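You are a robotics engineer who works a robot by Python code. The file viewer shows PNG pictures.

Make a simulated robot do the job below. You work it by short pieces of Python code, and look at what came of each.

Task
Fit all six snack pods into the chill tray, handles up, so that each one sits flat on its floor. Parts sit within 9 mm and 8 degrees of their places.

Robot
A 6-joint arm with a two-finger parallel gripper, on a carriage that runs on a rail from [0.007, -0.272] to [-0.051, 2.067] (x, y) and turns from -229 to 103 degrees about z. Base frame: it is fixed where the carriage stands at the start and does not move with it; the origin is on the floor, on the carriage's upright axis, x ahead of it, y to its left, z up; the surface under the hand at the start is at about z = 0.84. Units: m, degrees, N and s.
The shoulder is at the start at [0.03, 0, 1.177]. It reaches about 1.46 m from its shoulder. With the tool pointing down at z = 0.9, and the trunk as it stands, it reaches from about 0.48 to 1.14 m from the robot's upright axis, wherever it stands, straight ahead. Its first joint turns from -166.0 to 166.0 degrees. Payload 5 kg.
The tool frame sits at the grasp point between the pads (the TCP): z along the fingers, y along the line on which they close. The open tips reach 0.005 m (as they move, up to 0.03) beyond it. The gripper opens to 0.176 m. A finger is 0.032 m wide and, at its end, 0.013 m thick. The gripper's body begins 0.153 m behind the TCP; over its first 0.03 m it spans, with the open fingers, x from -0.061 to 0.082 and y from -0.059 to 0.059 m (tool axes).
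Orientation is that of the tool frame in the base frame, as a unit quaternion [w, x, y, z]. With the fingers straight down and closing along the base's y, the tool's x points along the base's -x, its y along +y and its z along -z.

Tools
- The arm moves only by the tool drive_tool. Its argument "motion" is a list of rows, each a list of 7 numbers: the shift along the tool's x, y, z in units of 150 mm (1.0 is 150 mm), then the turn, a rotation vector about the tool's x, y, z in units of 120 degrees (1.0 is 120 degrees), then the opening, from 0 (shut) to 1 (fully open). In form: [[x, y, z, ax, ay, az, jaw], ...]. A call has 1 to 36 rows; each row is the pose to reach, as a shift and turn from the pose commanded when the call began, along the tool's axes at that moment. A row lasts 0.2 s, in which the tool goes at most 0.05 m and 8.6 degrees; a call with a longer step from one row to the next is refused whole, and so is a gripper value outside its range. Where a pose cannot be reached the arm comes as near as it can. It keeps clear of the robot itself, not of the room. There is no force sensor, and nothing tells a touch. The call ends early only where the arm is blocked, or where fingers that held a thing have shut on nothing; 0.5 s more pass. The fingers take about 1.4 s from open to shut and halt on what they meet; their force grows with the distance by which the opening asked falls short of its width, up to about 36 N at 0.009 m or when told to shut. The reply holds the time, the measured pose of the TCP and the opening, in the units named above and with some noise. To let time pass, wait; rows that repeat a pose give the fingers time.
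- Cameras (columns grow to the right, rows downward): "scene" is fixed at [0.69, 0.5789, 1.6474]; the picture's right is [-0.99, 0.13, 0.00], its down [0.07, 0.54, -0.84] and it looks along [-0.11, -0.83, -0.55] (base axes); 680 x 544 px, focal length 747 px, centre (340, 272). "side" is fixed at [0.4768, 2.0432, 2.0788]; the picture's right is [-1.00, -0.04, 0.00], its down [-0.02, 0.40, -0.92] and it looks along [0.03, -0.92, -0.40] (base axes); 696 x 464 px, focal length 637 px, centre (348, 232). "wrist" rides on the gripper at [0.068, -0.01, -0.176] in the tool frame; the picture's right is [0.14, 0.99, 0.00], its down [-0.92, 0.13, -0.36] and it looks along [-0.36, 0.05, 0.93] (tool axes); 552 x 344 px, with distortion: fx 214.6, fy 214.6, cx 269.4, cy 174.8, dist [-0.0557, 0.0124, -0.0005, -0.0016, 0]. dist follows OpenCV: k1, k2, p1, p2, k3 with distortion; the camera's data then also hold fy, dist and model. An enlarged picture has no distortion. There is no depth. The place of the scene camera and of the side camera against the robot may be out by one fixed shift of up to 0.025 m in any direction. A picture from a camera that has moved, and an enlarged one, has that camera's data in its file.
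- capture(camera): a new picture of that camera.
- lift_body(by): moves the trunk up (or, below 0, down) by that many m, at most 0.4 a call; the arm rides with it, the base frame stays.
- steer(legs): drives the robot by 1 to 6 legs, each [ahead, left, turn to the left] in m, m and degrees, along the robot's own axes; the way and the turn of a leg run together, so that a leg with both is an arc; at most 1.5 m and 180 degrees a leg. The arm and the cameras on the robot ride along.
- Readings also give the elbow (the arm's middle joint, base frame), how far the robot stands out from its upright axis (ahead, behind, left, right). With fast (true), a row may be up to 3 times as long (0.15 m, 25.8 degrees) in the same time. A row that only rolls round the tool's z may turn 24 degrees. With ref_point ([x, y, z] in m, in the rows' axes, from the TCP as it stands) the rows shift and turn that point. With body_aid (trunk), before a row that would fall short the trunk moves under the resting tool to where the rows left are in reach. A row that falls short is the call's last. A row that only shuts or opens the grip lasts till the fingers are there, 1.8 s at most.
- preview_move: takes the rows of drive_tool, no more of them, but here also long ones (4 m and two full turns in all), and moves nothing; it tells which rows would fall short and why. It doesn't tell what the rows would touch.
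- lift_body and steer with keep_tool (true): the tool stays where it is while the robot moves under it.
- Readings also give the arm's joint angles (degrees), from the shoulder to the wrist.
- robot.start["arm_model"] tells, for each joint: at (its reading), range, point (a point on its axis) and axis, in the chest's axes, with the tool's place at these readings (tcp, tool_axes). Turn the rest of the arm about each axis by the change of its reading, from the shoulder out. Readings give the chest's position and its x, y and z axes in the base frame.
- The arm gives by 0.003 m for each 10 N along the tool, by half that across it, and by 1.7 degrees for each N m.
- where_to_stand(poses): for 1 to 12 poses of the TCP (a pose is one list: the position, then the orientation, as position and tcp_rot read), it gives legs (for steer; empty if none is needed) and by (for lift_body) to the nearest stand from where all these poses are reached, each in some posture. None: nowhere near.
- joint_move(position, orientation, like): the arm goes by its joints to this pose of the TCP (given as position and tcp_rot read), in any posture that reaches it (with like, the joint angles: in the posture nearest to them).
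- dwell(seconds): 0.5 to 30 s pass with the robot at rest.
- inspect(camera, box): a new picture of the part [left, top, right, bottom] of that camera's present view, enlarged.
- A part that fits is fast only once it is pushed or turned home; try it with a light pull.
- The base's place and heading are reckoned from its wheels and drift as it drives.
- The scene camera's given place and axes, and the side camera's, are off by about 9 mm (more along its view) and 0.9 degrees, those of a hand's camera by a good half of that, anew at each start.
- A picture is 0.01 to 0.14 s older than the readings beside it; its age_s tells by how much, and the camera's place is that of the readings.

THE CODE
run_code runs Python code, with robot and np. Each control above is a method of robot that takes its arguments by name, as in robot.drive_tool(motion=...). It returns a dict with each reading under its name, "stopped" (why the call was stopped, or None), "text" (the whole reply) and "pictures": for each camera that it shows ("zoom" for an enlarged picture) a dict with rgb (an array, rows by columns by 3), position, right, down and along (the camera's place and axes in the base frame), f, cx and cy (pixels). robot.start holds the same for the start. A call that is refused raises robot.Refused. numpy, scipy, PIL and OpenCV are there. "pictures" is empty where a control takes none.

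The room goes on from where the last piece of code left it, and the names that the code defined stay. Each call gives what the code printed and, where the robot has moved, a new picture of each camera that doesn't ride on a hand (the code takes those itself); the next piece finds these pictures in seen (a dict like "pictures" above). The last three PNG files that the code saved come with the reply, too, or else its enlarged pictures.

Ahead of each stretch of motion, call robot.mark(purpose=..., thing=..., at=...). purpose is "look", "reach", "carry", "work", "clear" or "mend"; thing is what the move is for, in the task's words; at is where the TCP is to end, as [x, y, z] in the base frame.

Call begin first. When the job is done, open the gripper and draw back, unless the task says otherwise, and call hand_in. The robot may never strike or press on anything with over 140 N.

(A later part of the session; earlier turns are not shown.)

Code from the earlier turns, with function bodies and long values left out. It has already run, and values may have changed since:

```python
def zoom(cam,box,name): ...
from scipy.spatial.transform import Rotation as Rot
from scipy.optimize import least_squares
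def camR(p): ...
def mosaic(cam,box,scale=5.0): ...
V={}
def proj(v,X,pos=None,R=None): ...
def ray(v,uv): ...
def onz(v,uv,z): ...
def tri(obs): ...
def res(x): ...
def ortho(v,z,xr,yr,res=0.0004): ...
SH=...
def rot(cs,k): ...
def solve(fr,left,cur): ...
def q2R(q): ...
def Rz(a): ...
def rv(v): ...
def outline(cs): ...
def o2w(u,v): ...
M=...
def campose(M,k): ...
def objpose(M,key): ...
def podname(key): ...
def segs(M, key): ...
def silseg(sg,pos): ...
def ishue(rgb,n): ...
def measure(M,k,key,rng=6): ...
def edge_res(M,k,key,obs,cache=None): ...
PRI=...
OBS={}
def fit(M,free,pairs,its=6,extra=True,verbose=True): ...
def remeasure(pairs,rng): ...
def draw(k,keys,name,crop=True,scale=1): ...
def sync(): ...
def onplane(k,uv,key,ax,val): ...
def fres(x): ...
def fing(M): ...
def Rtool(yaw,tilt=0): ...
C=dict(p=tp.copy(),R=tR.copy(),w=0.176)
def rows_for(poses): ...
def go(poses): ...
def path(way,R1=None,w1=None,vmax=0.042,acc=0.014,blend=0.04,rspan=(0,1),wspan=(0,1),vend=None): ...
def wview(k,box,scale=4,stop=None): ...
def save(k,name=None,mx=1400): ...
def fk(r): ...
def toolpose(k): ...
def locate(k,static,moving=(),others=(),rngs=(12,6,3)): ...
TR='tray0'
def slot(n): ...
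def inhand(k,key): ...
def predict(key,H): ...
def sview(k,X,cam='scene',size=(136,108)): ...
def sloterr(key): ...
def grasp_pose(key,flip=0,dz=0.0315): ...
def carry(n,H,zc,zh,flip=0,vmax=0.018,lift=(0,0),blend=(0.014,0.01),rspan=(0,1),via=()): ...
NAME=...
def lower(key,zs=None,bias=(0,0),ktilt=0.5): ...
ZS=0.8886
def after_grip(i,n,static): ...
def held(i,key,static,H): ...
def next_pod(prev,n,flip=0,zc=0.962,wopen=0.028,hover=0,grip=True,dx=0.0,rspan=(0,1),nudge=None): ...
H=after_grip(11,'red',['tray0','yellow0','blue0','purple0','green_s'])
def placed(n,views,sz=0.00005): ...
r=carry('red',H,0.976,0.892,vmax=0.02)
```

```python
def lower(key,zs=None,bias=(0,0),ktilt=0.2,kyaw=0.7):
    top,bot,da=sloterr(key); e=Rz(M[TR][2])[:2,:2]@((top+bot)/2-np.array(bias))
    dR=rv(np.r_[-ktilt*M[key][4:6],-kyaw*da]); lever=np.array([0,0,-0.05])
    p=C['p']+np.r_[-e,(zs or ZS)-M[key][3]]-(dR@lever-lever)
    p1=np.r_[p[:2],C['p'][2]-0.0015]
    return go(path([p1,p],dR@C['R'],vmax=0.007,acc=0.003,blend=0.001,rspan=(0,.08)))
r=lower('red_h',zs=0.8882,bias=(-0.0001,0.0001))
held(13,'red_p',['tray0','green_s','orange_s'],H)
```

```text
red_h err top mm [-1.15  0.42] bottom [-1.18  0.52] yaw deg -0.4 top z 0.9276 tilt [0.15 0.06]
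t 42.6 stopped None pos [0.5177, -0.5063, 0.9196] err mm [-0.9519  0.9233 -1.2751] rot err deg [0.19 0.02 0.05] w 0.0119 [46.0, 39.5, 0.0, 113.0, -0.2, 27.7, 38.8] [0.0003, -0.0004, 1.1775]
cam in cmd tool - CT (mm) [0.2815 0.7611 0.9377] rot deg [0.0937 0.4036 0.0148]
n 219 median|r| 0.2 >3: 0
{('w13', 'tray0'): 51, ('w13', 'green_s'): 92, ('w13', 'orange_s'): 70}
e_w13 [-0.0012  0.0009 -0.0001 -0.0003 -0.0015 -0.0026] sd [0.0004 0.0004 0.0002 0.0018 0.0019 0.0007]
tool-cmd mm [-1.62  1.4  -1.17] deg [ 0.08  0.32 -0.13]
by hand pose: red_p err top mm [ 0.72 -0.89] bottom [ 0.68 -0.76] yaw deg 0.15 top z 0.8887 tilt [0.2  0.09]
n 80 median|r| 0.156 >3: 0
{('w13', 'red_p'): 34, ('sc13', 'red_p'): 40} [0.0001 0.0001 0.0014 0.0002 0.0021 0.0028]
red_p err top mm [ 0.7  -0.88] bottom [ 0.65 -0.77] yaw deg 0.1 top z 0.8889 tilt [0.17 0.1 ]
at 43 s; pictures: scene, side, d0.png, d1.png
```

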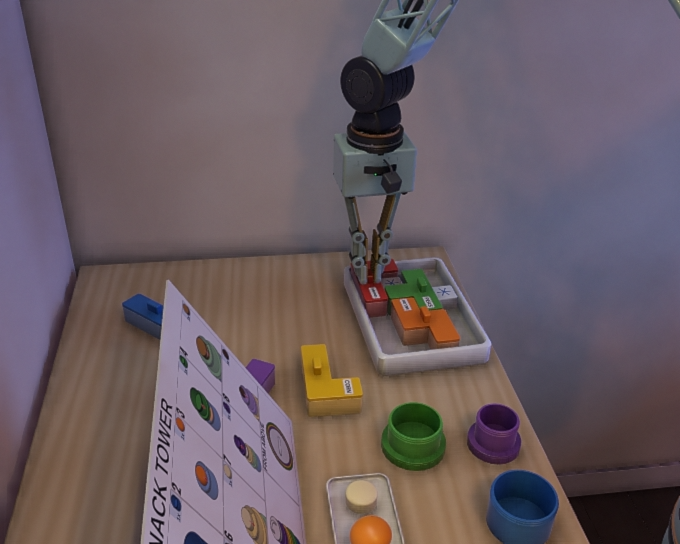

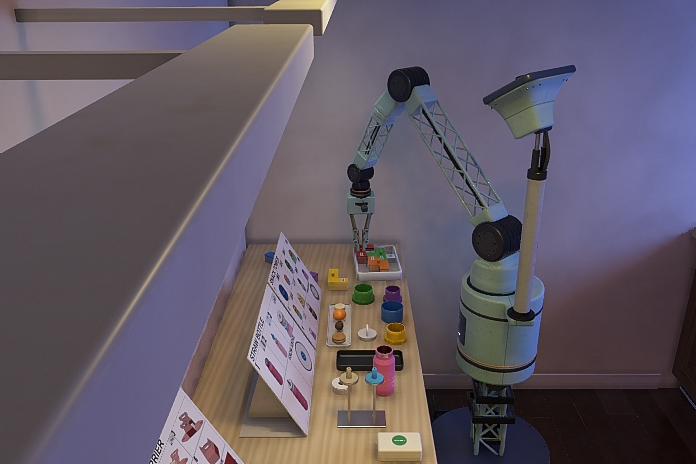

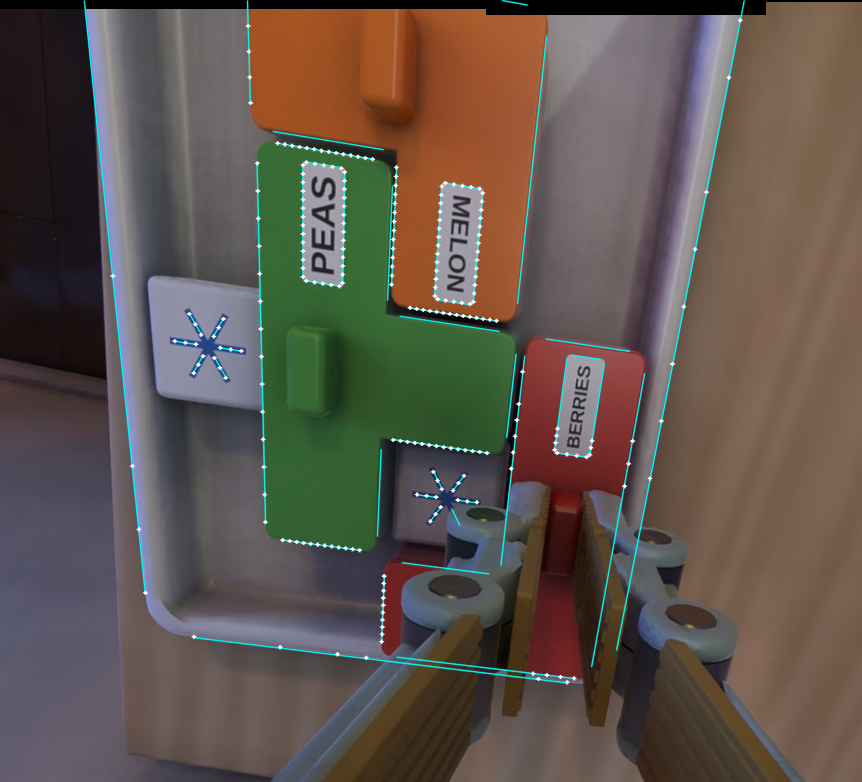

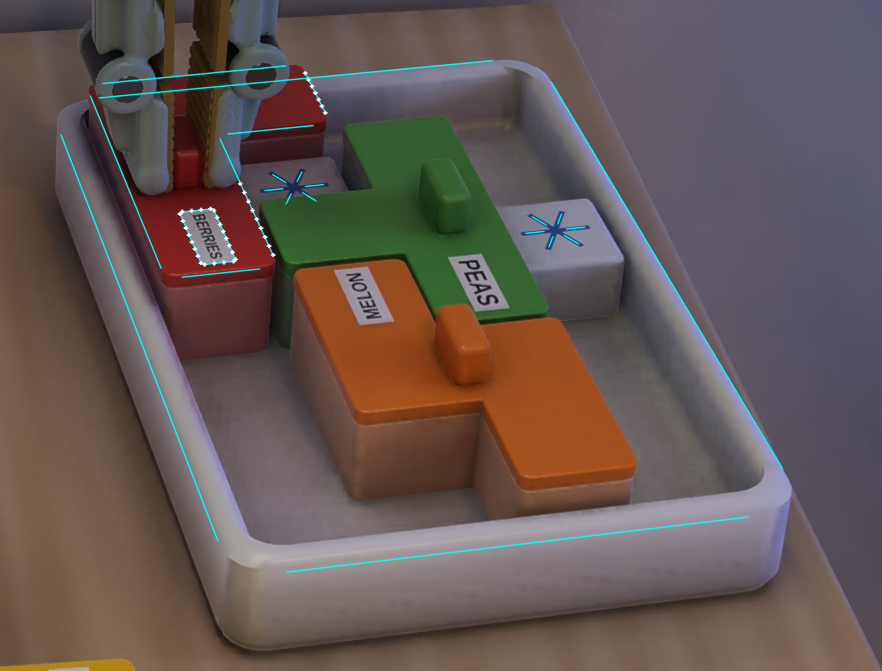

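```python
OFF=np.array([-0.0018,0.0019,-0.0010])
r=next_pod('red','yellow')
H=after_grip(14,'yellow',['tray0','blue0','purple0','green_s','orange_s']); placed('red',['w14','sc14']); placed('green',['w14','sc14']); placed('orange',['w14','sc14']); save('w14'); draw('sc14',['tray0','green_s','orange_s','red_s','yellow_g'],'d1.png')
```

```text
t 44.3 stopped None pos [0.5178, -0.5066, 0.9439] err mm [-0.8519  0.6233 -0.9751] rot err deg [0.19 0.02 0.05] w 0.0239 [46.1, 37.7, 0.0, 112.7, -0.1, 29.8, 38.8] [0.0004, -0.0005, 1.1775]
16 [ 0.6291 -0.29    0.9075]
t 48.5 stopped None pos [0.6283, -0.2894, 0.9083] err mm [-0.8009  0.6156  0.8208] rot err deg [-0.    0.16 -0.05] w 0.012 [25.8, 38.6, 0.0, 118.5, 0.0, 22.9, 63.7] [0.0003, -0.0004, 1.1775]
cam in cmd tool - CT (mm) [-0.4752 -1.3705  1.4792] rot deg [-0.0254  0.2725 -0.0205]
n 353 median|r| 0.168 >3: 0
{('w14', 'tray0'): 0, ('w14', 'blue0'): 32, ('w14', 'purple0'): 82, ('w14', 'green_s'): 17, ('w14', 'orange_s'): 69, ('w14', 'yellow_g'): 81, ('sc14', 'yellow_g'): 63}
e_w14 [-0.0004  0.0015  0.0009 -0.0009 -0.0021 -0.002 ] sd [0.0001 0.0002 0.0001 0.0007 0.0003 0.0002]
tool-cmd mm [-2.37  0.7  -0.53] deg [-0.08  0.15 -0.13]
yellow_g [ 0.6264 -0.2882  0.0073] sd [0.0001 0.0001 0.0018]
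  in tool mm [ 1.16 -0.26 31.97] deg [ 0.08 -0.15  0.02]
{('w14', 'red_s'): 0, ('sc14', 'red_s'): 53} [0.0001 0.0001 0.0015 0.    ]
red_s err top mm [ 0.77 -0.76] bottom [ 0.77 -0.76] yaw deg 0.12 top z 0.8887 tilt []
{('w14', 'green_s'): 17, ('sc14', 'green_s'): 64} [0.0001 0.0001 0.0015 0.    ]
green_s err top mm [ 0.18 -0.62] bottom [ 0.18 -0.62] yaw deg -0.17 top z 0.8887 tilt []
{('w14', 'orange_s'): 69, ('sc14', 'orange_s'): 71} [0.     0.0001 0.0009 0.    ]
orange_s err top mm [-1.07 -0.21] bottom [-1.07 -0.21] yaw deg -0.01 top z 0.8887 tilt []
w14 scale 0.9510869565217391
at 49 s; pictures: scene, side, d0.png, w14.png, d1.png
```

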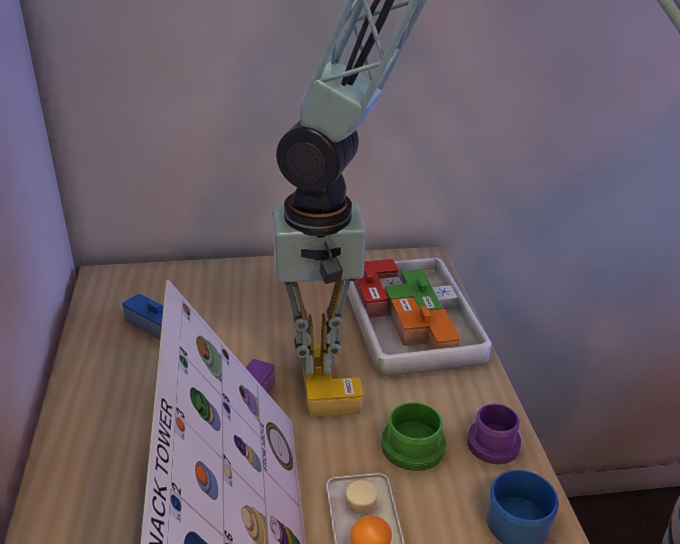

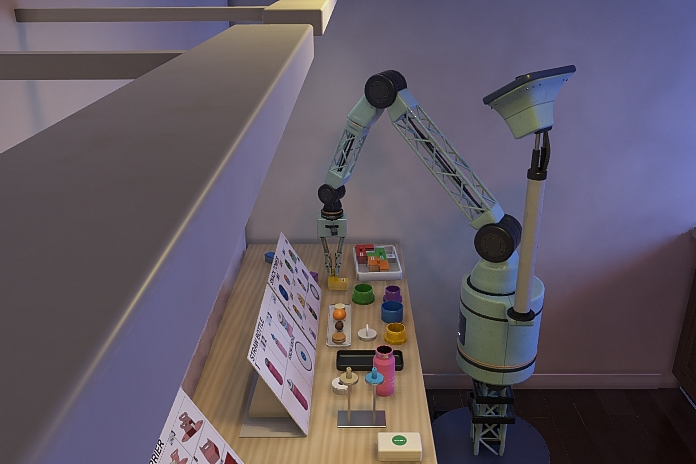

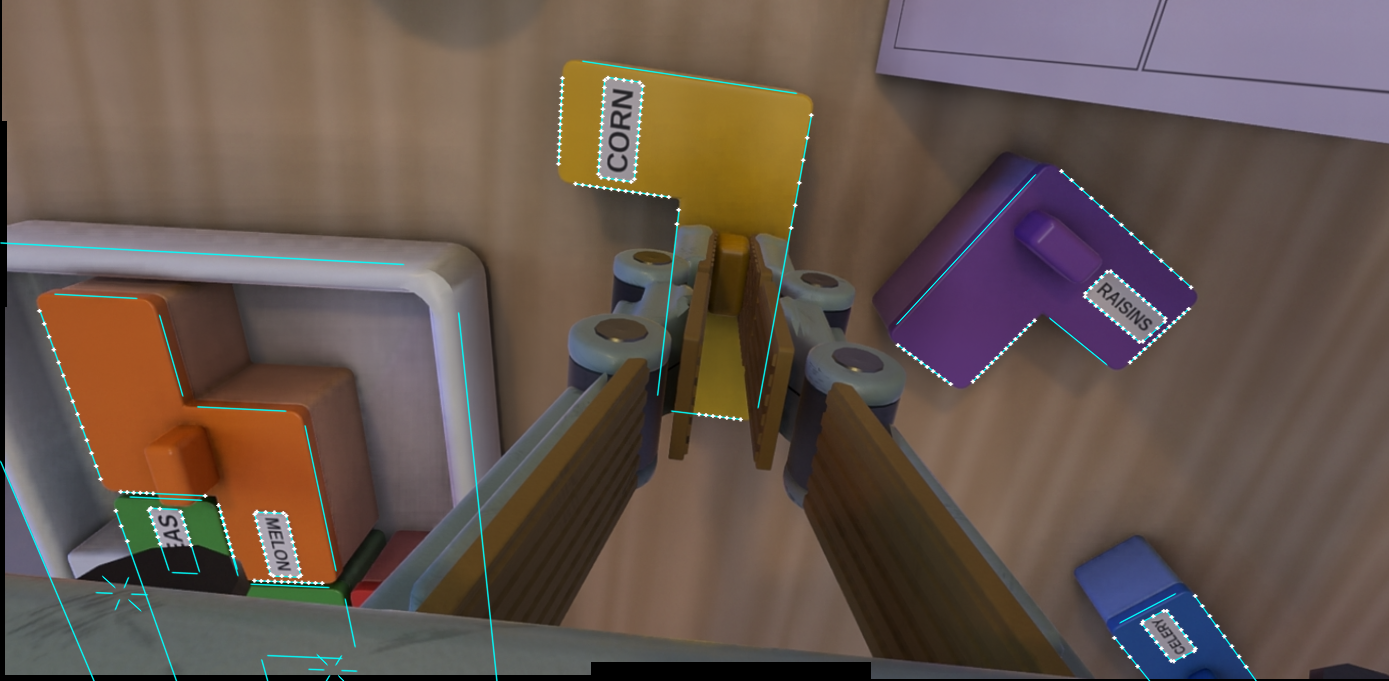

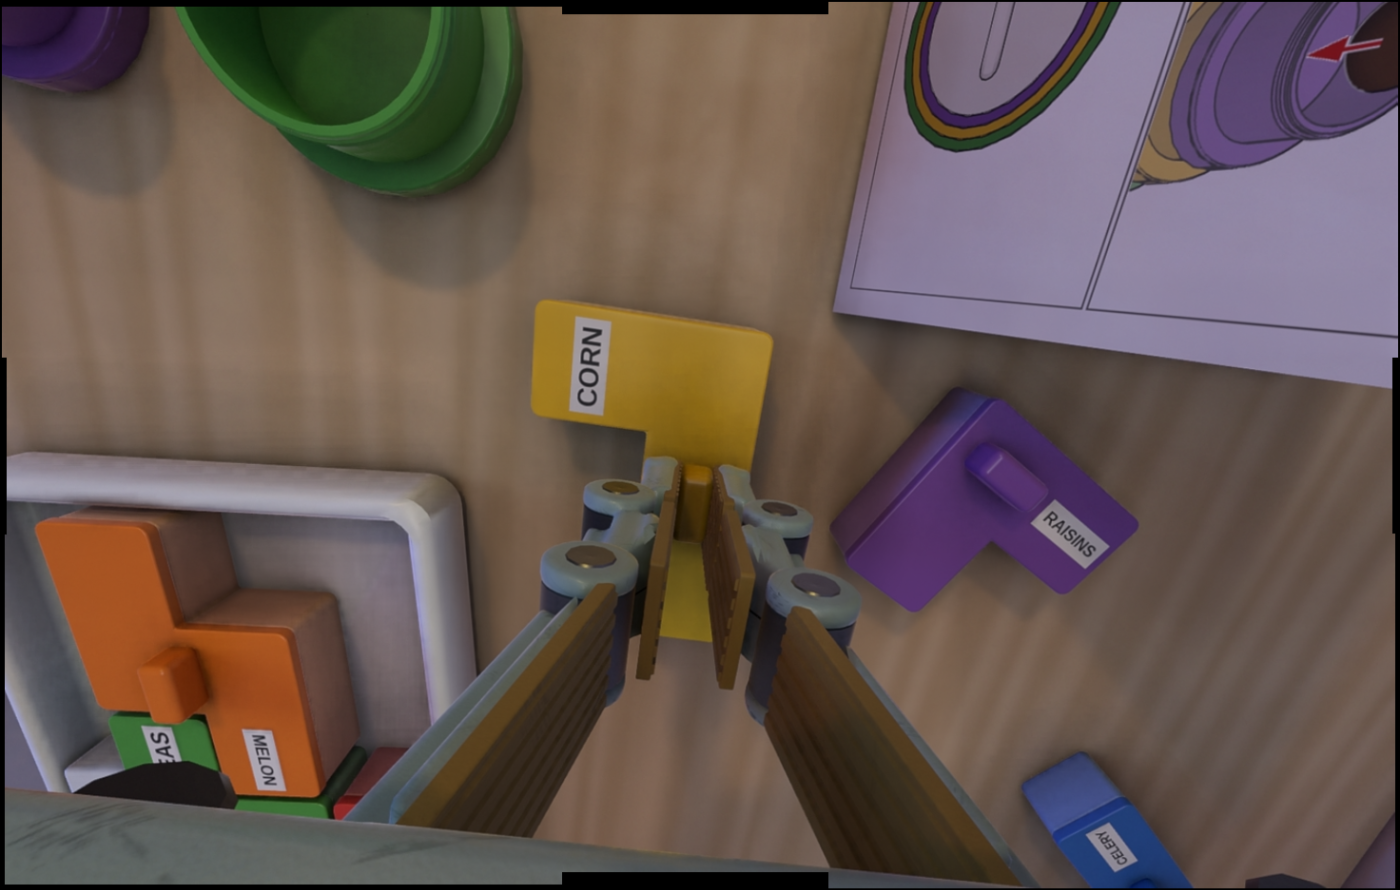

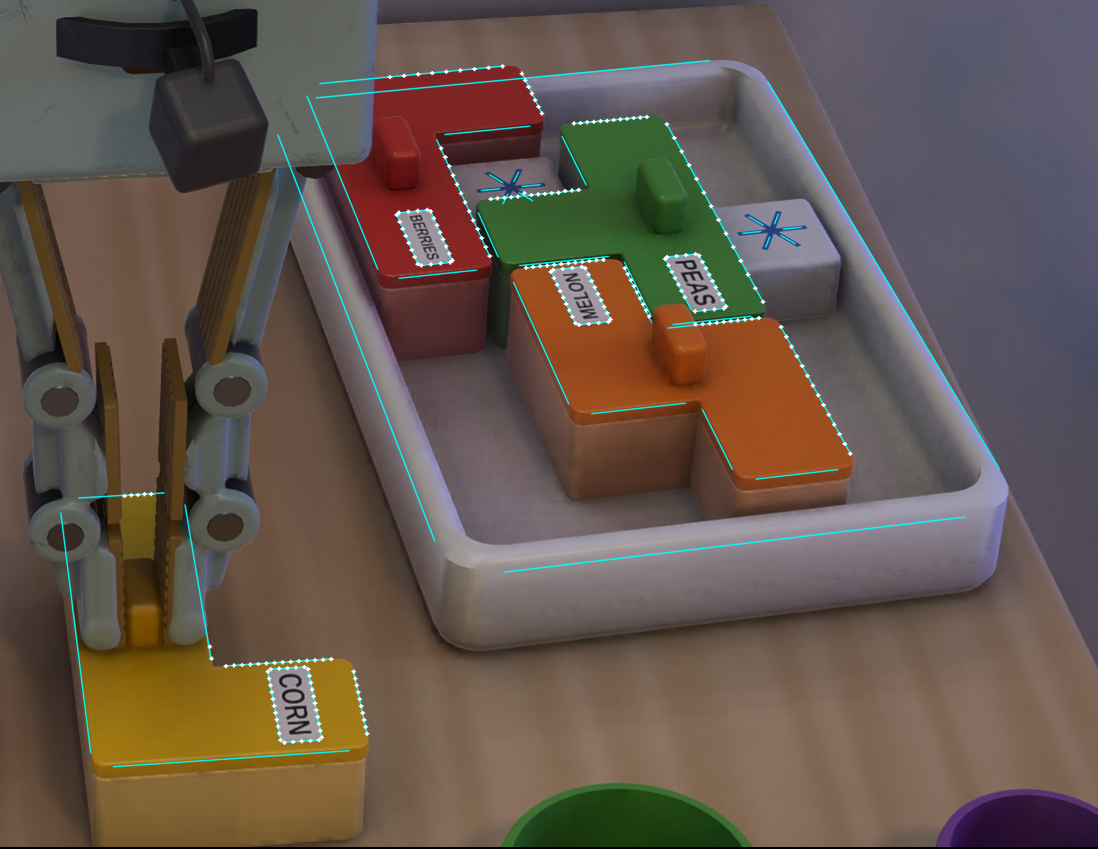

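```python
OFF=np.array([-0.0018+0.0004,0.0018+0.0002,-0.0005])
r=carry('yellow',H,0.976,0.892,rspan=(0.3,0.9))
if not r['stopped']: held(15,'yellow_h',['tray0','purple0','green_s','orange_s','red_s'],H)
```

```text
16 [ 0.5062 -0.3823  0.9615]
t 52.2 stopped None pos [0.5057, -0.3826, 0.9603] err mm [-0.4584 -0.2973 -1.1724] rot err deg [ 0.16  0.01 -0.07] w 0.012 [38.9, 31.8, 0.0, 124.4, 0.3, 23.9, 45.8] [0.0003, -0.0005, 1.1775]
cam in cmd tool - CT (mm) [-2.3469  0.2298  0.8724] rot deg [ 0.0609  0.2012 -0.1205]
n 225 median|r| 0.102 >3: 0
{('w15', 'tray0'): 32, ('w15', 'purple0'): 70, ('w15', 'green_s'): 40, ('w15', 'orange_s'): 39, ('w15', 'red_s'): 38}
e_w15 [-0.0017  0.0025 -0.001  -0.0012 -0.0034  0.    ] sd [0.0003 0.0003 0.0002 0.0009 0.001  0.0003]
tool-cmd mm [-1.35  0.1  -1.82] deg [-0.01  0.01 -0.12]
by hand pose: yellow_h err top mm [-0.13 -1.9 ] bottom [-0.04 -1.85] yaw deg -0.12 top z 0.9277 tilt [ 0.08 -0.14]
n 138 median|r| 0.161 >3: 1
{('w15', 'yellow_h'): 79, ('sc15', 'yellow_h'): 53} [0.0001 0.0001 0.0025 0.0001 0.0022 0.0025]
yellow_h err top mm [-0.13 -2.01] bottom [-0.1  -1.97] yaw deg -0.13 top z 0.9277 tilt [ 0.06 -0.05]
at 52 s; pictures: scene, side, d0.png, d1.png
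```

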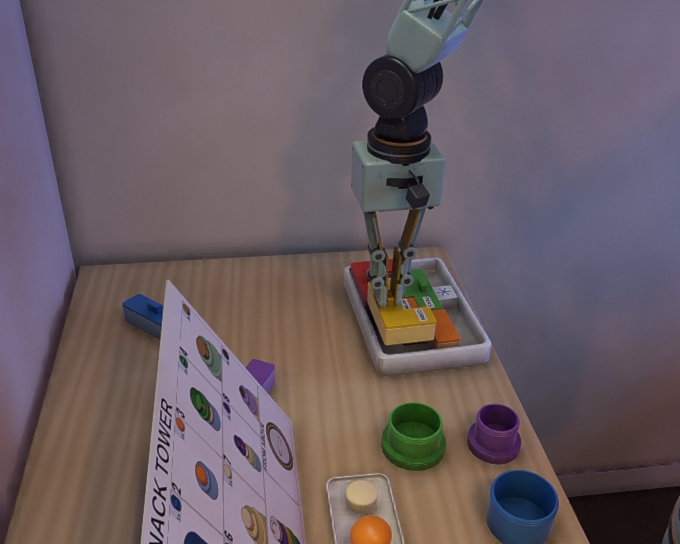

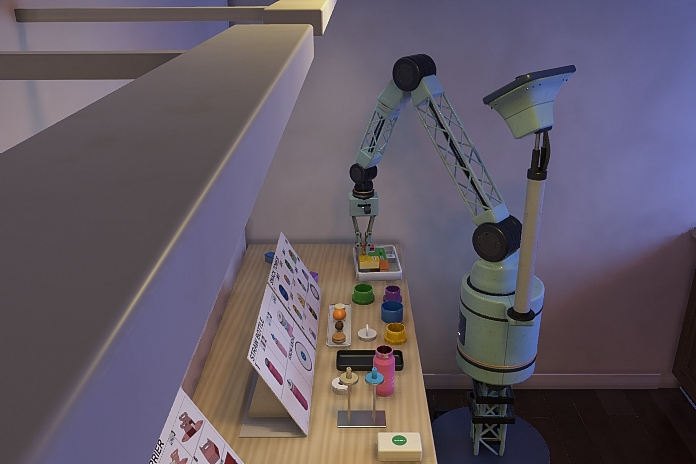

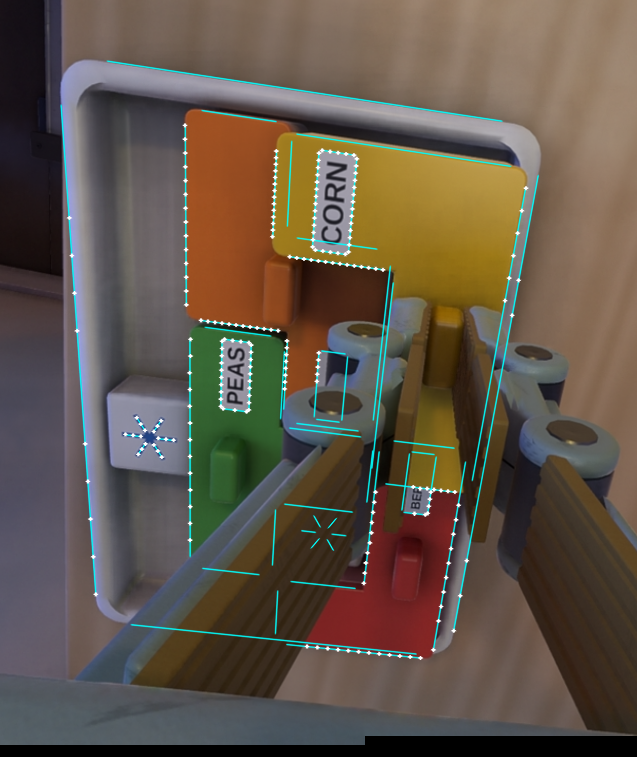

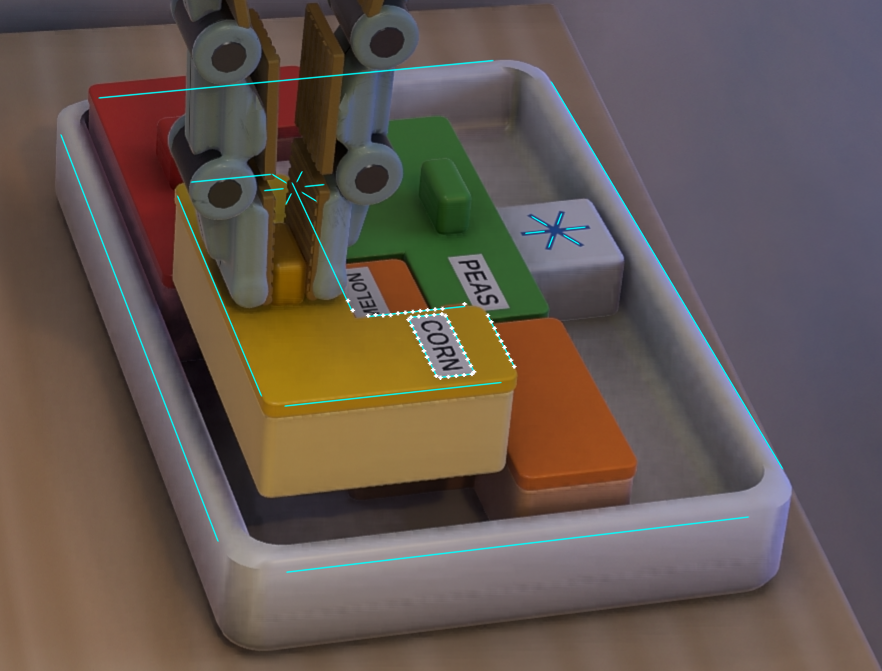

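```python
r=lower('yellow_h',zs=0.8882,bias=(-0.3,-0.7))
held(16,'yellow_p',['tray0','purple0','green_s','orange_s','red_s'],H)
```

```text
yellow_h err top mm [-0.13 -2.01] bottom [-0.1  -1.97] yaw deg -0.13 top z 0.9277 tilt [ 0.06 -0.05]
t 54.9 stopped stopped in row 12: the held thing left the tool; the commanded pose is now the measured one pos [0.4338, -0.602, 0.9597] err mm [163.0339 502.6042  37.6881] rot err deg [0.25 0.08 0.16] w 0.0 [56.2, 37.8, 0.0, 109.4, 0.0, 33.1, 28.4] [0.0002, -0.0003, 1.1775]
cam in cmd tool - CT (mm) [485.5611 208.5807 -36.6302] rot deg [0.1799 0.2797 0.0224]
n 6 median|r| 0.0 >3: 0
{('w16', 'tray0'): 0, ('w16', 'purple0'): 0, ('w16', 'green_s'): 0, ('w16', 'orange_s'): 0, ('w16', 'red_s'): 0}
e_w16 [0. 0. 0. 0. 0. 0.] sd [0.003 0.003 0.003 0.01  0.01  0.01 ]
tool-cmd mm [162.27 503.23  36.21] deg [0.18 0.28 0.02]
by hand pose: yellow_p err top mm [ -91.61 -213.55] bottom [ -91.69 -213.38] yaw deg 0.11 top z 0.9263 tilt [0.26 0.15]
n 6 median|r| 0.0 >3: 0
{('w16', 'yellow_p'): 0, ('sc16', 'yellow_p'): 0} [0.001 0.001 0.01  0.001 0.003 0.003]
yellow_p err top mm [ -91.61 -213.55] bottom [ -91.69 -213.38] yaw deg 0.11 top z 0.9263 tilt [0.26 0.15]
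at 55 s; pictures: scene, side, d0.png, d1.png
```

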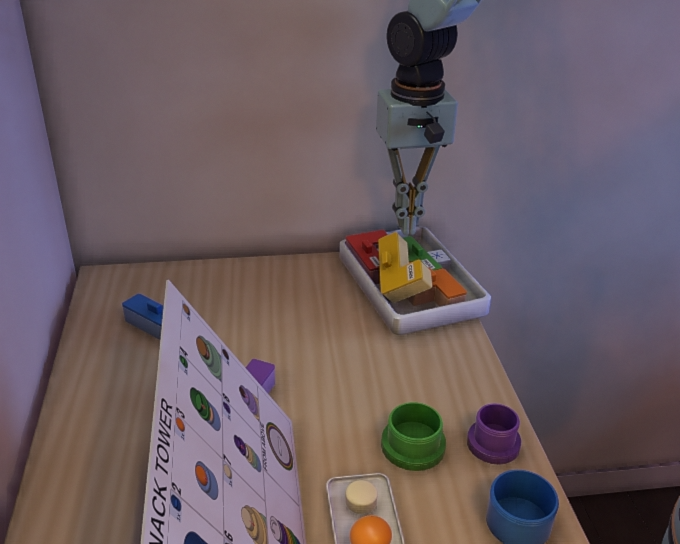

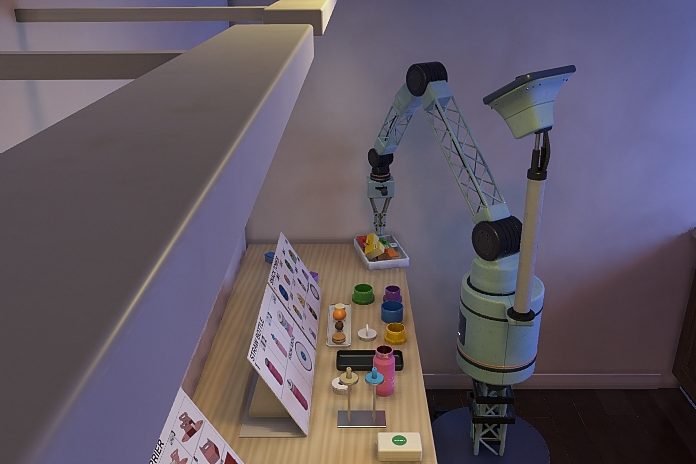

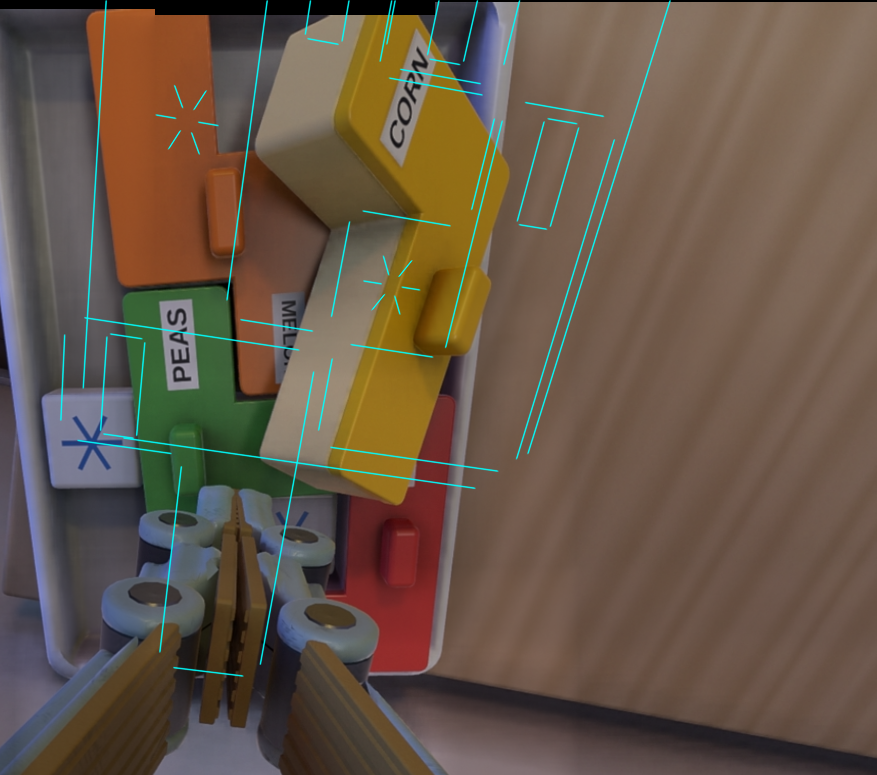

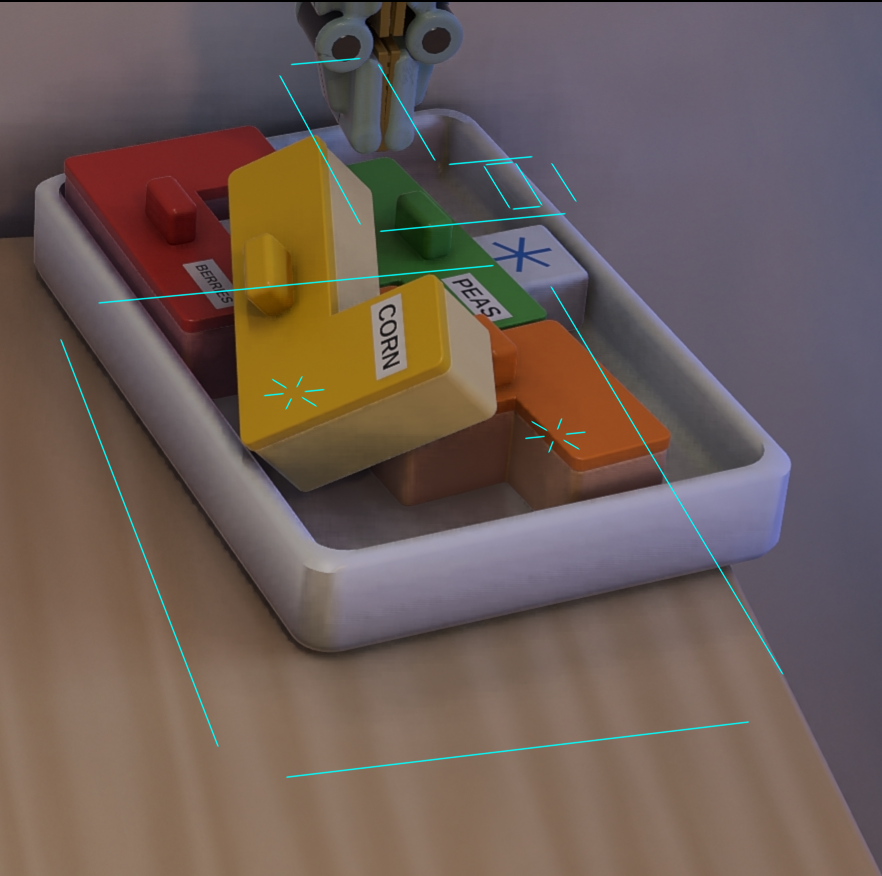

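```python
C['p']=(fk(r)[0]+np.array(r['position']))/2; C['R']=Rot.from_matrix([fk(r)[1],q2R(r['tcp_rot'])]).mean().as_matrix(); C['w']=0.0
V['w16']['cmd']=(C['p'].copy(),C['R'].copy()); print(C['p'],np.degrees(Rot.from_matrix(C['R']@Rtool(90).T).as_rotvec()))
_go=go
def go(poses,maxxy=None):
    Pp=np.array([p for p,_,_ in poses])
    assert (Pp.min(0)>[0.33,-0.76,0.865]).all() and (Pp.max(0)<[0.92,-0.24,1.15]).all(),'outside the work area'
    if maxxy is not None: assert np.linalg.norm(Pp[:,:2]-C['p'][:2],axis=1).max()<=maxxy,'sideways shift too long'
    return _go(poses)
def lower(key,zs=0.8882,bias_mm=(0,0),ktilt=0.2,kyaw=0.7):
    top,bot,da=sloterr(key); e=Rz(M[TR][2])[:2,:2]@((top+bot)/2-np.array(bias_mm)/1000)
    dR=rv(np.r_[-ktilt*M[key][4:6],-kyaw*da]); lever=np.array([0,0,-0.05])
    p=C['p']+np.r_[-e,zs-M[key][3]]-(dR@lever-lever); assert 0<C['p'][2]-p[2]<0.05
    return go(path([np.r_[p[:2],C['p'][2]-0.0015],p],dR@C['R'],vmax=0.007,acc=0.003,blend=0.001,rspan=(0,.08)),maxxy=0.004)
sync()
V['sd16']=mosaic('side',[325,205,441,282],6); sync()
save('w16',mx=1500);save('sc16');save('sd16')
```

```text
[ 0.4335 -0.6021  0.9594] [0.2491 0.1188 5.4116]
w16 scale 1
sc16 scale 1
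sd16 scale 1
at 55 s; pictures: w16.png, sc16.png, sd16.png
```

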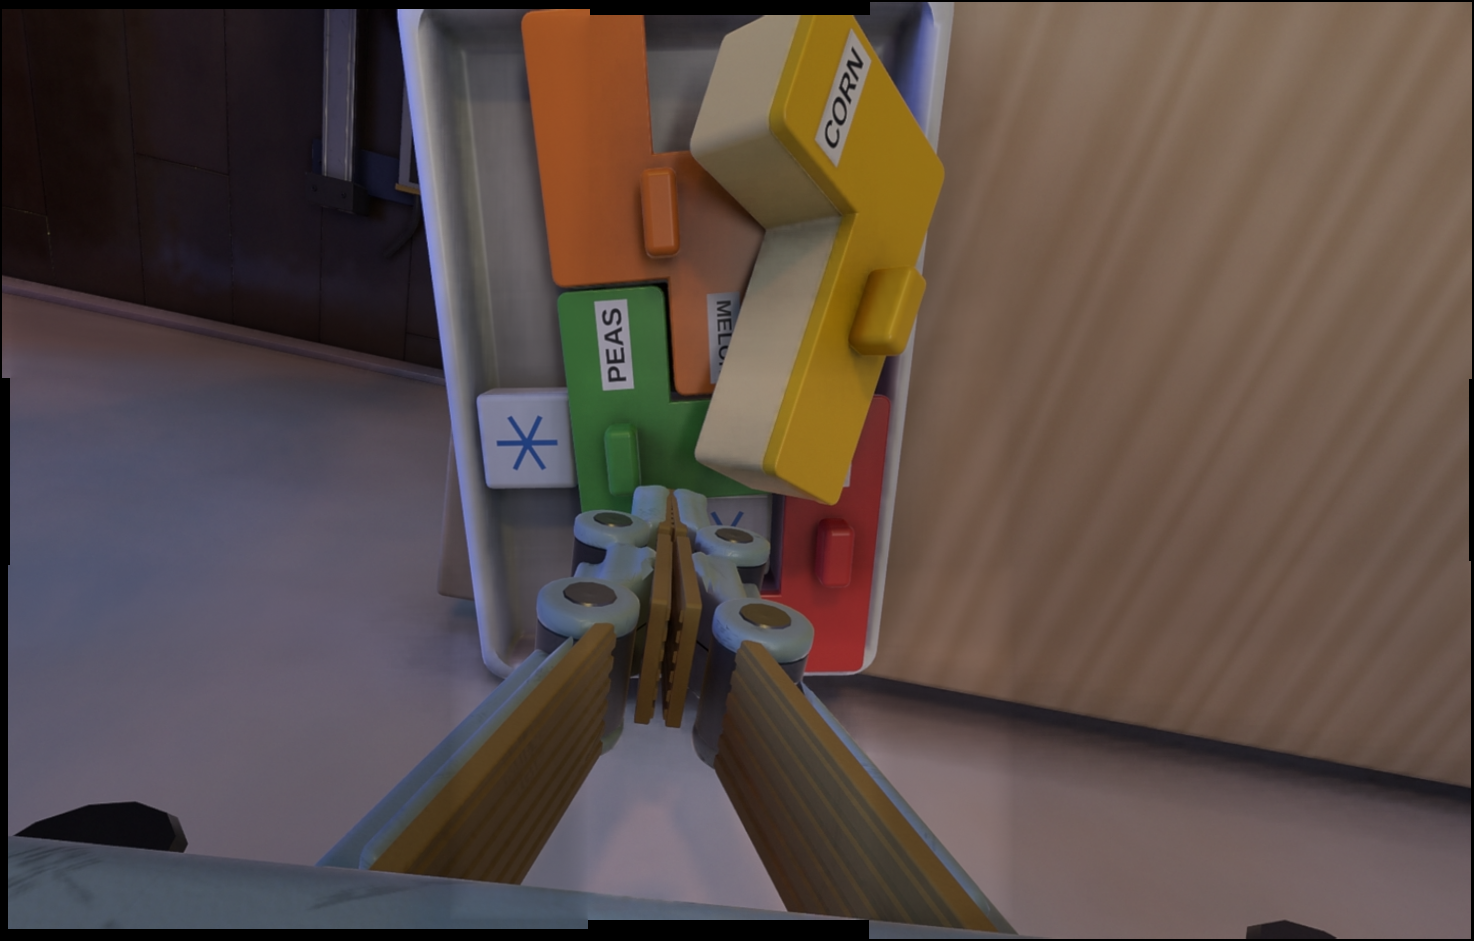

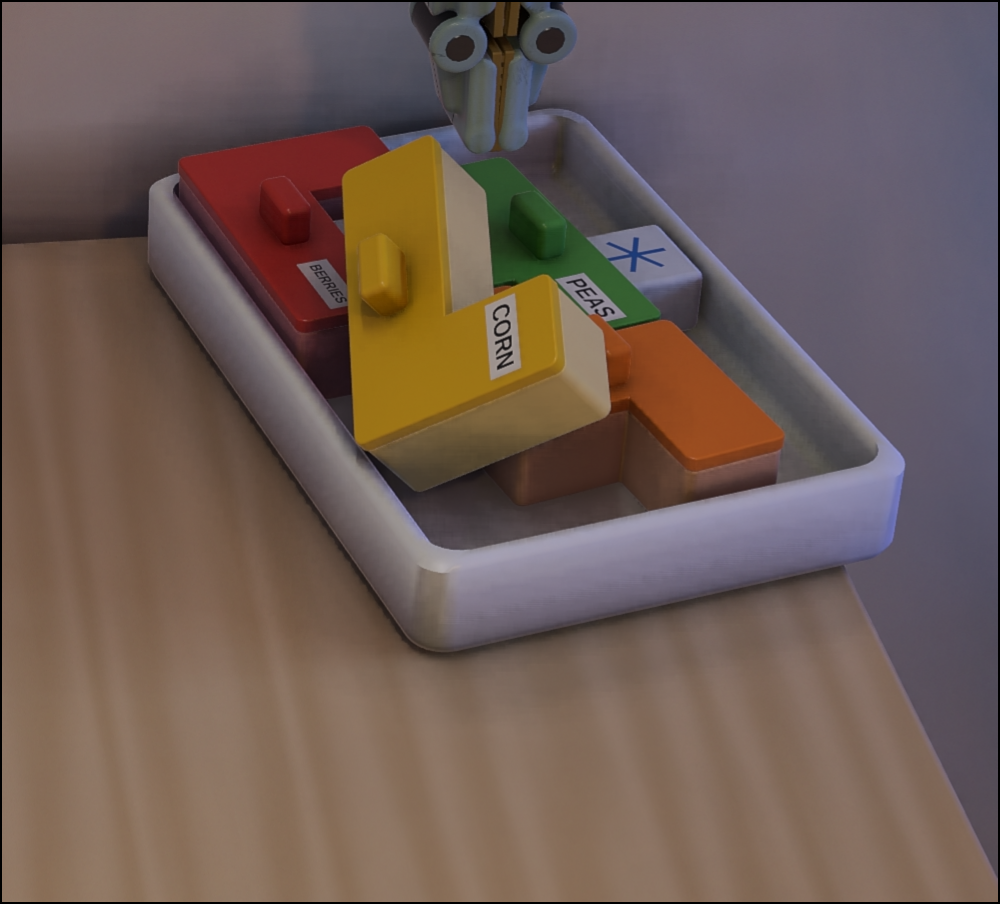

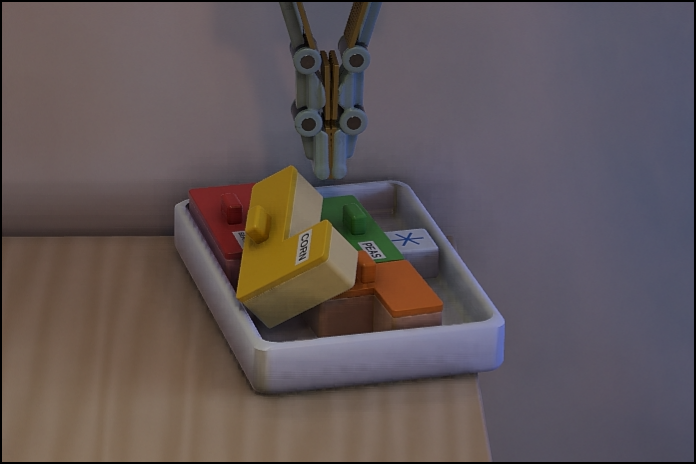

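```python
M['e_w16'][:]=[-.001,.0018,0,-.001,-.0015,-.001]; sync()
A=onz(V['sc16'],(635,255),M['zi'][0]); B=onz(V['w16'],(727,536),M['zi'][0]); A2=onz(V['w16'],(527,442),M['zi'][0]); print(A,A2,B)
e1=onz(V['sc16'],(590,123),.875);e2=onz(V['sc16'],(890,444),.875); a=np.arctan2(*(e2-e1)[1::-1])-np.pi/2; print(np.degrees(a))
M['tray2']=np.r_[A[:2]-Rz(a)[:2,:2]@np.array([-1.5,-.5])*M['p'][0],a]
def move_tray(new,old,pods):
    for n in pods:
        q=M[n+'_s']; da=M[new][2]-M[old][2]; q[:2]=M[new][:2]+Rz(da)[:2,:2]@(q[:2]-M[old][:2]); q[2]+=da
Pt=[('sc16','tray2'),('sd16','tray2')]; PRI['tray2']=(M['tray2'].copy(),np.array([.003,.003,.01]))
for rng in(6,3): remeasure(Pt,rng); fit(M,['tray2'],Pt,extra=False)
move_tray('tray2','tray0',['green','orange','red']); TR='tray2'; print(M['tray2'])
# yellow from its label corners and lid corners
p_=M['p'][0]; lx,ly=M['lab']; h=p_/2-.002
YP=[((-p_-lx,p_-ly,0),dict(w16=(817,143),sc16=(514,294))),((-p_-lx,p_+ly,0),dict(w16=(853,30),sc16=(520,368))),((-p_+lx,p_+ly,0),dict(w16=(871,57),sc16=(491,379))),((-p_+lx,p_-ly,0),dict(w16=(836,165),sc16=(486,306))),
((-h,-p_-h,0),dict(w16=(778,476),sc16=(431,136))),((h,-p_-h,0),dict(w16=(838,505),sc16=(342,177))),((h,p_+h,0),dict(w16=(944,172),sc16=(357,445)))]
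def yres(x): return np.concatenate([proj(V[k],x[:3]+rv(x[3:])@np.array(X))[0]-uv for X,o in YP for k,uv in o.items()])
sy=least_squares(yres,[.48,-.55,.92,-.2,.5,0],x_scale=.01); print(sy.x,sy.fun.round(1))
def setpose(key,o,Ro):
    zz=Ro[:,2]; ax=np.cross([0,0,1],zz); w_=ax/max(np.linalg.norm(ax),1e-12)*np.arccos(np.clip(zz[2],-1,1)); Q=rv(-w_)@Ro
    M[key]=np.array([o[0],o[1],np.arctan2(Q[1,0],Q[0,0]),o[2],w_[0],w_[1]])
setpose('yellow_t',sy.x[:3],rv(sy.x[3:]))
KS=['tray2','green_s','orange_s','red_s','yellow_t']
locate('w16',[],KS,['sc16','sd16'],rngs=(10,6,3))
for n in('green','orange','red'): sloterr(n+'_s')
sloterr('yellow_t'); print(objpose(M,'yellow_t'))
sync(); print('table corner',onz(V['w16'],(438,595),.838),onz(V['w16'],(1400,778),.838),onz(V['sc16'],(990,865),.838))
draw('w16',KS,'d0.png');draw('sc16',KS,'d1.png')
```

```text
[ 0.3722 -0.5925  0.8772] [ 0.3715 -0.5925  0.8772] [ 0.4634 -0.6132  0.8772]
14.02799320886075
n 38 median|r| 0.225 >3: 1
n 37 median|r| 0.239 >3: 0
[ 0.4282 -0.5576  0.2463]
[ 0.4801 -0.5151  0.9175 -0.286   0.6767 -0.2006] [-1.1 -2.   0.5 -1.5 -1.  -2.1  1.3 -1.   0.9  4.  -0.1  1.3  1.3  3.8 -1.4 -0.1 -0.5 -3.8 -2.  -1.1 -1.1 -0.9  0.2 -0.6  1.  -1.1  0.4  0.7]
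n 486 median|r| 0.159 >3: 0
{('w16', 'tray2'): 22, ('sc16', 'tray2'): 17, ('sd16', 'tray2'): 17, ('w16', 'green_s'): 63, ('sc16', 'green_s'): 32, ('sd16', 'green_s'): 21, ('w16', 'orange_s'): 24, ('sc16', 'orange_s'): 21, ('sd16', 'orange_s'): 11, ('w16', 'red_s'): 19, ('sc16', 'red_s'): 40, ('sd16', 'red_s'): 13, ('w16', 'yellow_t'): 59, ('sc16', 'yellow_t'): 69, ('sd16', 'yellow_t'): 31}
e_w16 [-0.0011  0.001  -0.0006  0.0001 -0.0048 -0.0002] sd [0.0006 0.0007 0.0003 0.0024 0.0022 0.001 ]
tool-cmd mm [-0.67  1.68 -1.75] deg [-0.07 -0.12 -0.13]
tray2 [ 0.4282 -0.5576  0.2447] sd [0.0002 0.0003 0.0036]
  in tool mm [ 40.05  -0.65 957.82] deg [-0.17  0.02  8.74]
green_s [ 0.4128 -0.5866  0.2995  0.8887] sd [0.0001 0.0002 0.0017 0.0002]
  in tool mm [ 15.37 -18.62  69.02] deg [-0.17  0.02 11.88]
orange_s [ 0.4075 -0.5008  0.306   0.8888] sd [0.0001 0.0002 0.0023 0.0002]
  in tool mm [101.31 -15.97  69.16] deg [-0.17  0.02 12.25]
red_s [ 0.5052 -0.6042  0.2507  0.889 ] sd [0.0001 0.0003 0.0019 0.0002]
  in tool mm [-10.63  71.79  68.67] deg [-0.17  0.02  9.08]
yellow_t [ 0.4804 -0.5156 -0.2138  0.9181 -0.2198  0.6837] sd [0.0001 0.0002 0.0014 0.0002 0.0014 0.0026]
  in tool mm [79.94 55.18 39.87] deg [-15.17  38.46 -16.83]
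green_s err top mm [-1.04 -3.41] bottom [-1.04 -3.41] yaw deg 3.14 top z 0.8887 tilt []
orange_s err top mm [-6.31 -2.61] bottom [-6.31 -2.61] yaw deg 3.52 top z 0.8888 tilt []
red_s err top mm [ 0.63 -0.97] bottom [ 0.63 -0.97] yaw deg 0.35 top z 0.889 tilt []
yellow_t err top mm [ -2.04 -34.62] bottom [-26.34 -36.23] yaw deg -26.27 top z 0.9181 tilt [-12.59  39.17]
(array([ 0.4804, -0.5156,  0.9181]), array([[ 0.7738,  0.0943,  0.6264],
       [-0.2775,  0.9394,  0.2014],
       [-0.5694, -0.3297,  0.753 ]]))
table corner [ 0.3337 -0.6914  0.838 ] [ 0.9017 -0.6806  0.838 ] [ 0.3232 -0.2851  0.838 ]
at 55 s; pictures: d0.png, d1.png
```

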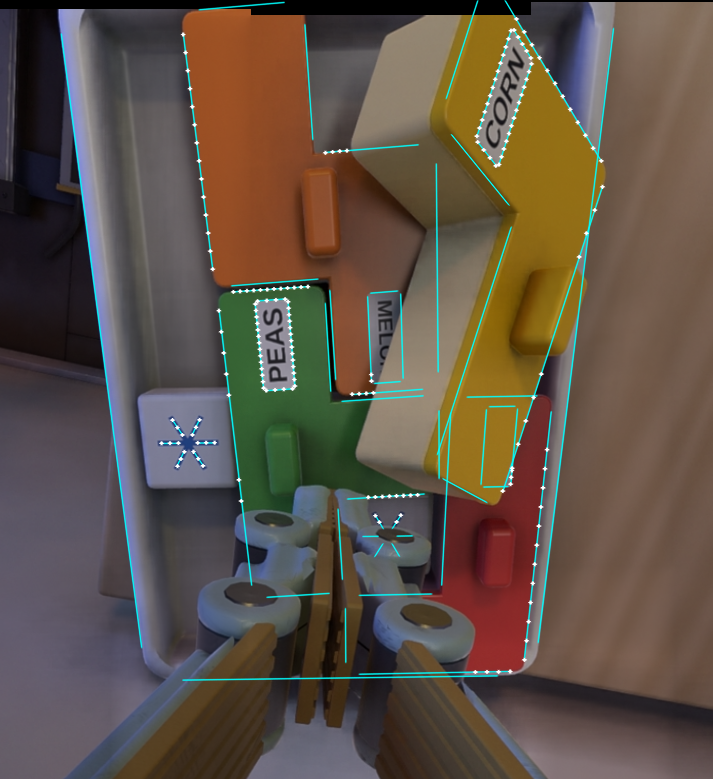

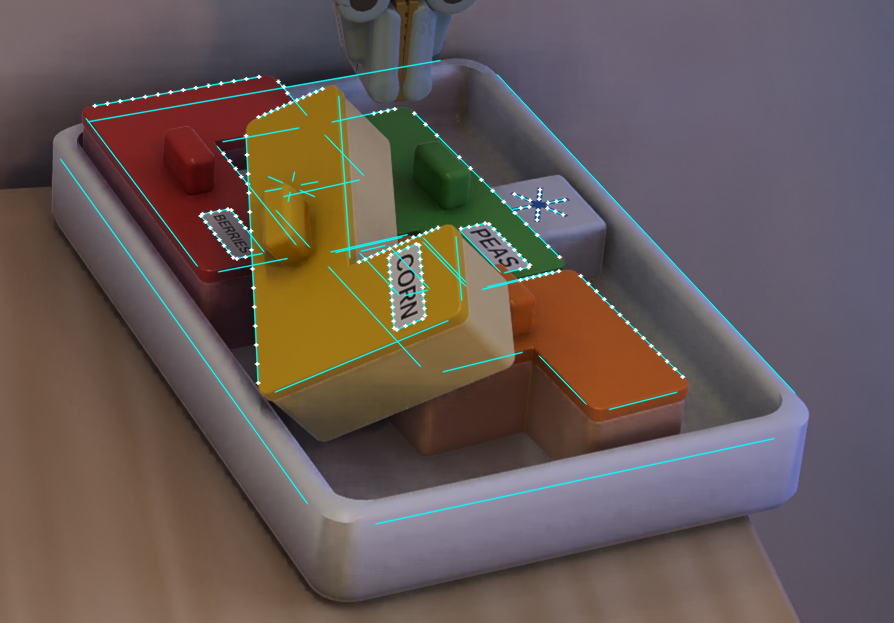

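```python
def boxpts(c,h,st=0.004):
    ax=[np.linspace(-h[i],h[i],max(2,int(np.ceil(2*h[i]/st))+1)) for i in range(3)]
    G=np.stack(np.meshgrid(*ax,indexing='ij'),-1).reshape(-1,3); return G[(np.abs(np.abs(G)-h)<1e-9).any(1)]+c
def hand_pts(w):
    B=[]
    for s_ in(-1,1):
        B+=[boxpts([0,s_*(w/2+.0065),.01],np.array([.016,.0065,.021])),boxpts([0,s_*(w/2+.017),.005],np.array([.009,.005,.017])),boxpts([0,s_*(w/2+.015),-.04],np.array([.018,.015,.037]))]
        for t in np.linspace(0,1,8): B.append(boxpts([0,s_*((w/2+.017)*(1-t)+.045*t),-.07-.083*t],np.array([.016,.012,.006])))
    B+=[boxpts([0,0,-.195],np.array([.042,.059,.043]),.008),boxpts([-.05,0,-.185],np.array([.012,.03,.025]),.008),boxpts([.072,-.01,-.19],np.array([.02,.02,.02]),.008),boxpts([0,0,-.3],np.array([.05,.05,.06]),.01)]
    return np.concatenate(B)
def pod_boxes(n,o,R):
    p=M['p'][0]; return [(o+R@np.r_[np.array(c)*p,-.0185],R,np.array([p/2-.001,p/2-.001,.0185])) for c in SH[n]]+[(o+R@[0,0,.008],R,np.array([.006,.012,.008]))]
def pod_pts(n): return np.concatenate([boxpts(c,h) for c,_,h in pod_boxes(n,np.zeros(3),np.eye(3))])
def tray_boxes(key):
    o,R=objpose(M,key); B=[]
    for s_ in(-1,1): B+=[(o+R@[s_*.0897,0,.8575],R,np.array([.0045,.136,.019])),(o+R@[0,s_*.1317,.8575],R,np.array([.094,.0045,.019]))]
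    return B+[(o+R@np.r_[np.array(c)*.0419,.864],R,np.array([.0195,.0195,.013])) for c in[(-1.5,-.5),(.5,-1.5)]]
def sdist(X,boxes):
    d=9
    for c,R,h in boxes:
        q=np.abs((X-c)@R)-h; d=min(d,(np.linalg.norm(np.maximum(q,0),axis=1)+np.minimum(q.max(1),0)).min())
    return d
def clear(pl,obst,H=None,n=None):
    pl=[(C['p'],C['R'],C['w'])]+list(pl)
    for nm,bx in obst.items():
        print(nm,'hand',[int(round(1000*sdist(hand_pts(max(w,0.012 if H else 0))@R.T+p+OFF,bx))) for p,R,w in pl])
        if H: X=pod_pts(n)@H[1].T+H[0]; print(nm,'pod ',[int(round(1000*sdist(X@R.T+p+OFF,bx))) for p,R,w in pl])
def pods(*keys): return sum([pod_boxes(podname(k),*objpose(M,k)) for k in keys],[])
OFF=np.array([-0.0015,0.0017,-0.0012])
o,Ro=objpose(M,'yellow_t'); Rg=Ro@Rtool(90); nz=Ro[:,2]; pg=o+nz*0.032-OFF; pre=pg+nz*0.032
pl=path([[*C['p'][:2],1.025],pre+nz*0.055,pre],Rg,0.032,blend=[0.025,0.03],vmax=0.028,acc=0.008,rspan=(0.12,0.78),wspan=(.3,.6))
print(len(pl),pg,pre); clear(pl,dict(yellow=pods('yellow_t'),rest=pods('red_s','green_s','orange_s')+tray_boxes(TR)))
clear([(pg,Rg,0.032)],dict(yellow=pods('yellow_t'),rest=pods('red_s','green_s','orange_s')+tray_boxes(TR)))
print(robot.preview_move(motion=rows_for(pl+[(pg,Rg,0.032)]))['text'])
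```

```text
14 [ 0.5019 -0.5108  0.9434] [ 0.522  -0.5044  0.9675]
yellow hand [8, 9, 14, 25, 39, 37, 38, 44, 45, 51, 60, 53, 34, 23, 20]
rest hand [23, 26, 38, 58, 80, 89, 83, 80, 80, 84, 89, 78, 60, 48, 45]
yellow hand [8, 1]
rest hand [23, 18]
every row is in reach
at 55 s; pictures: scene, side
```

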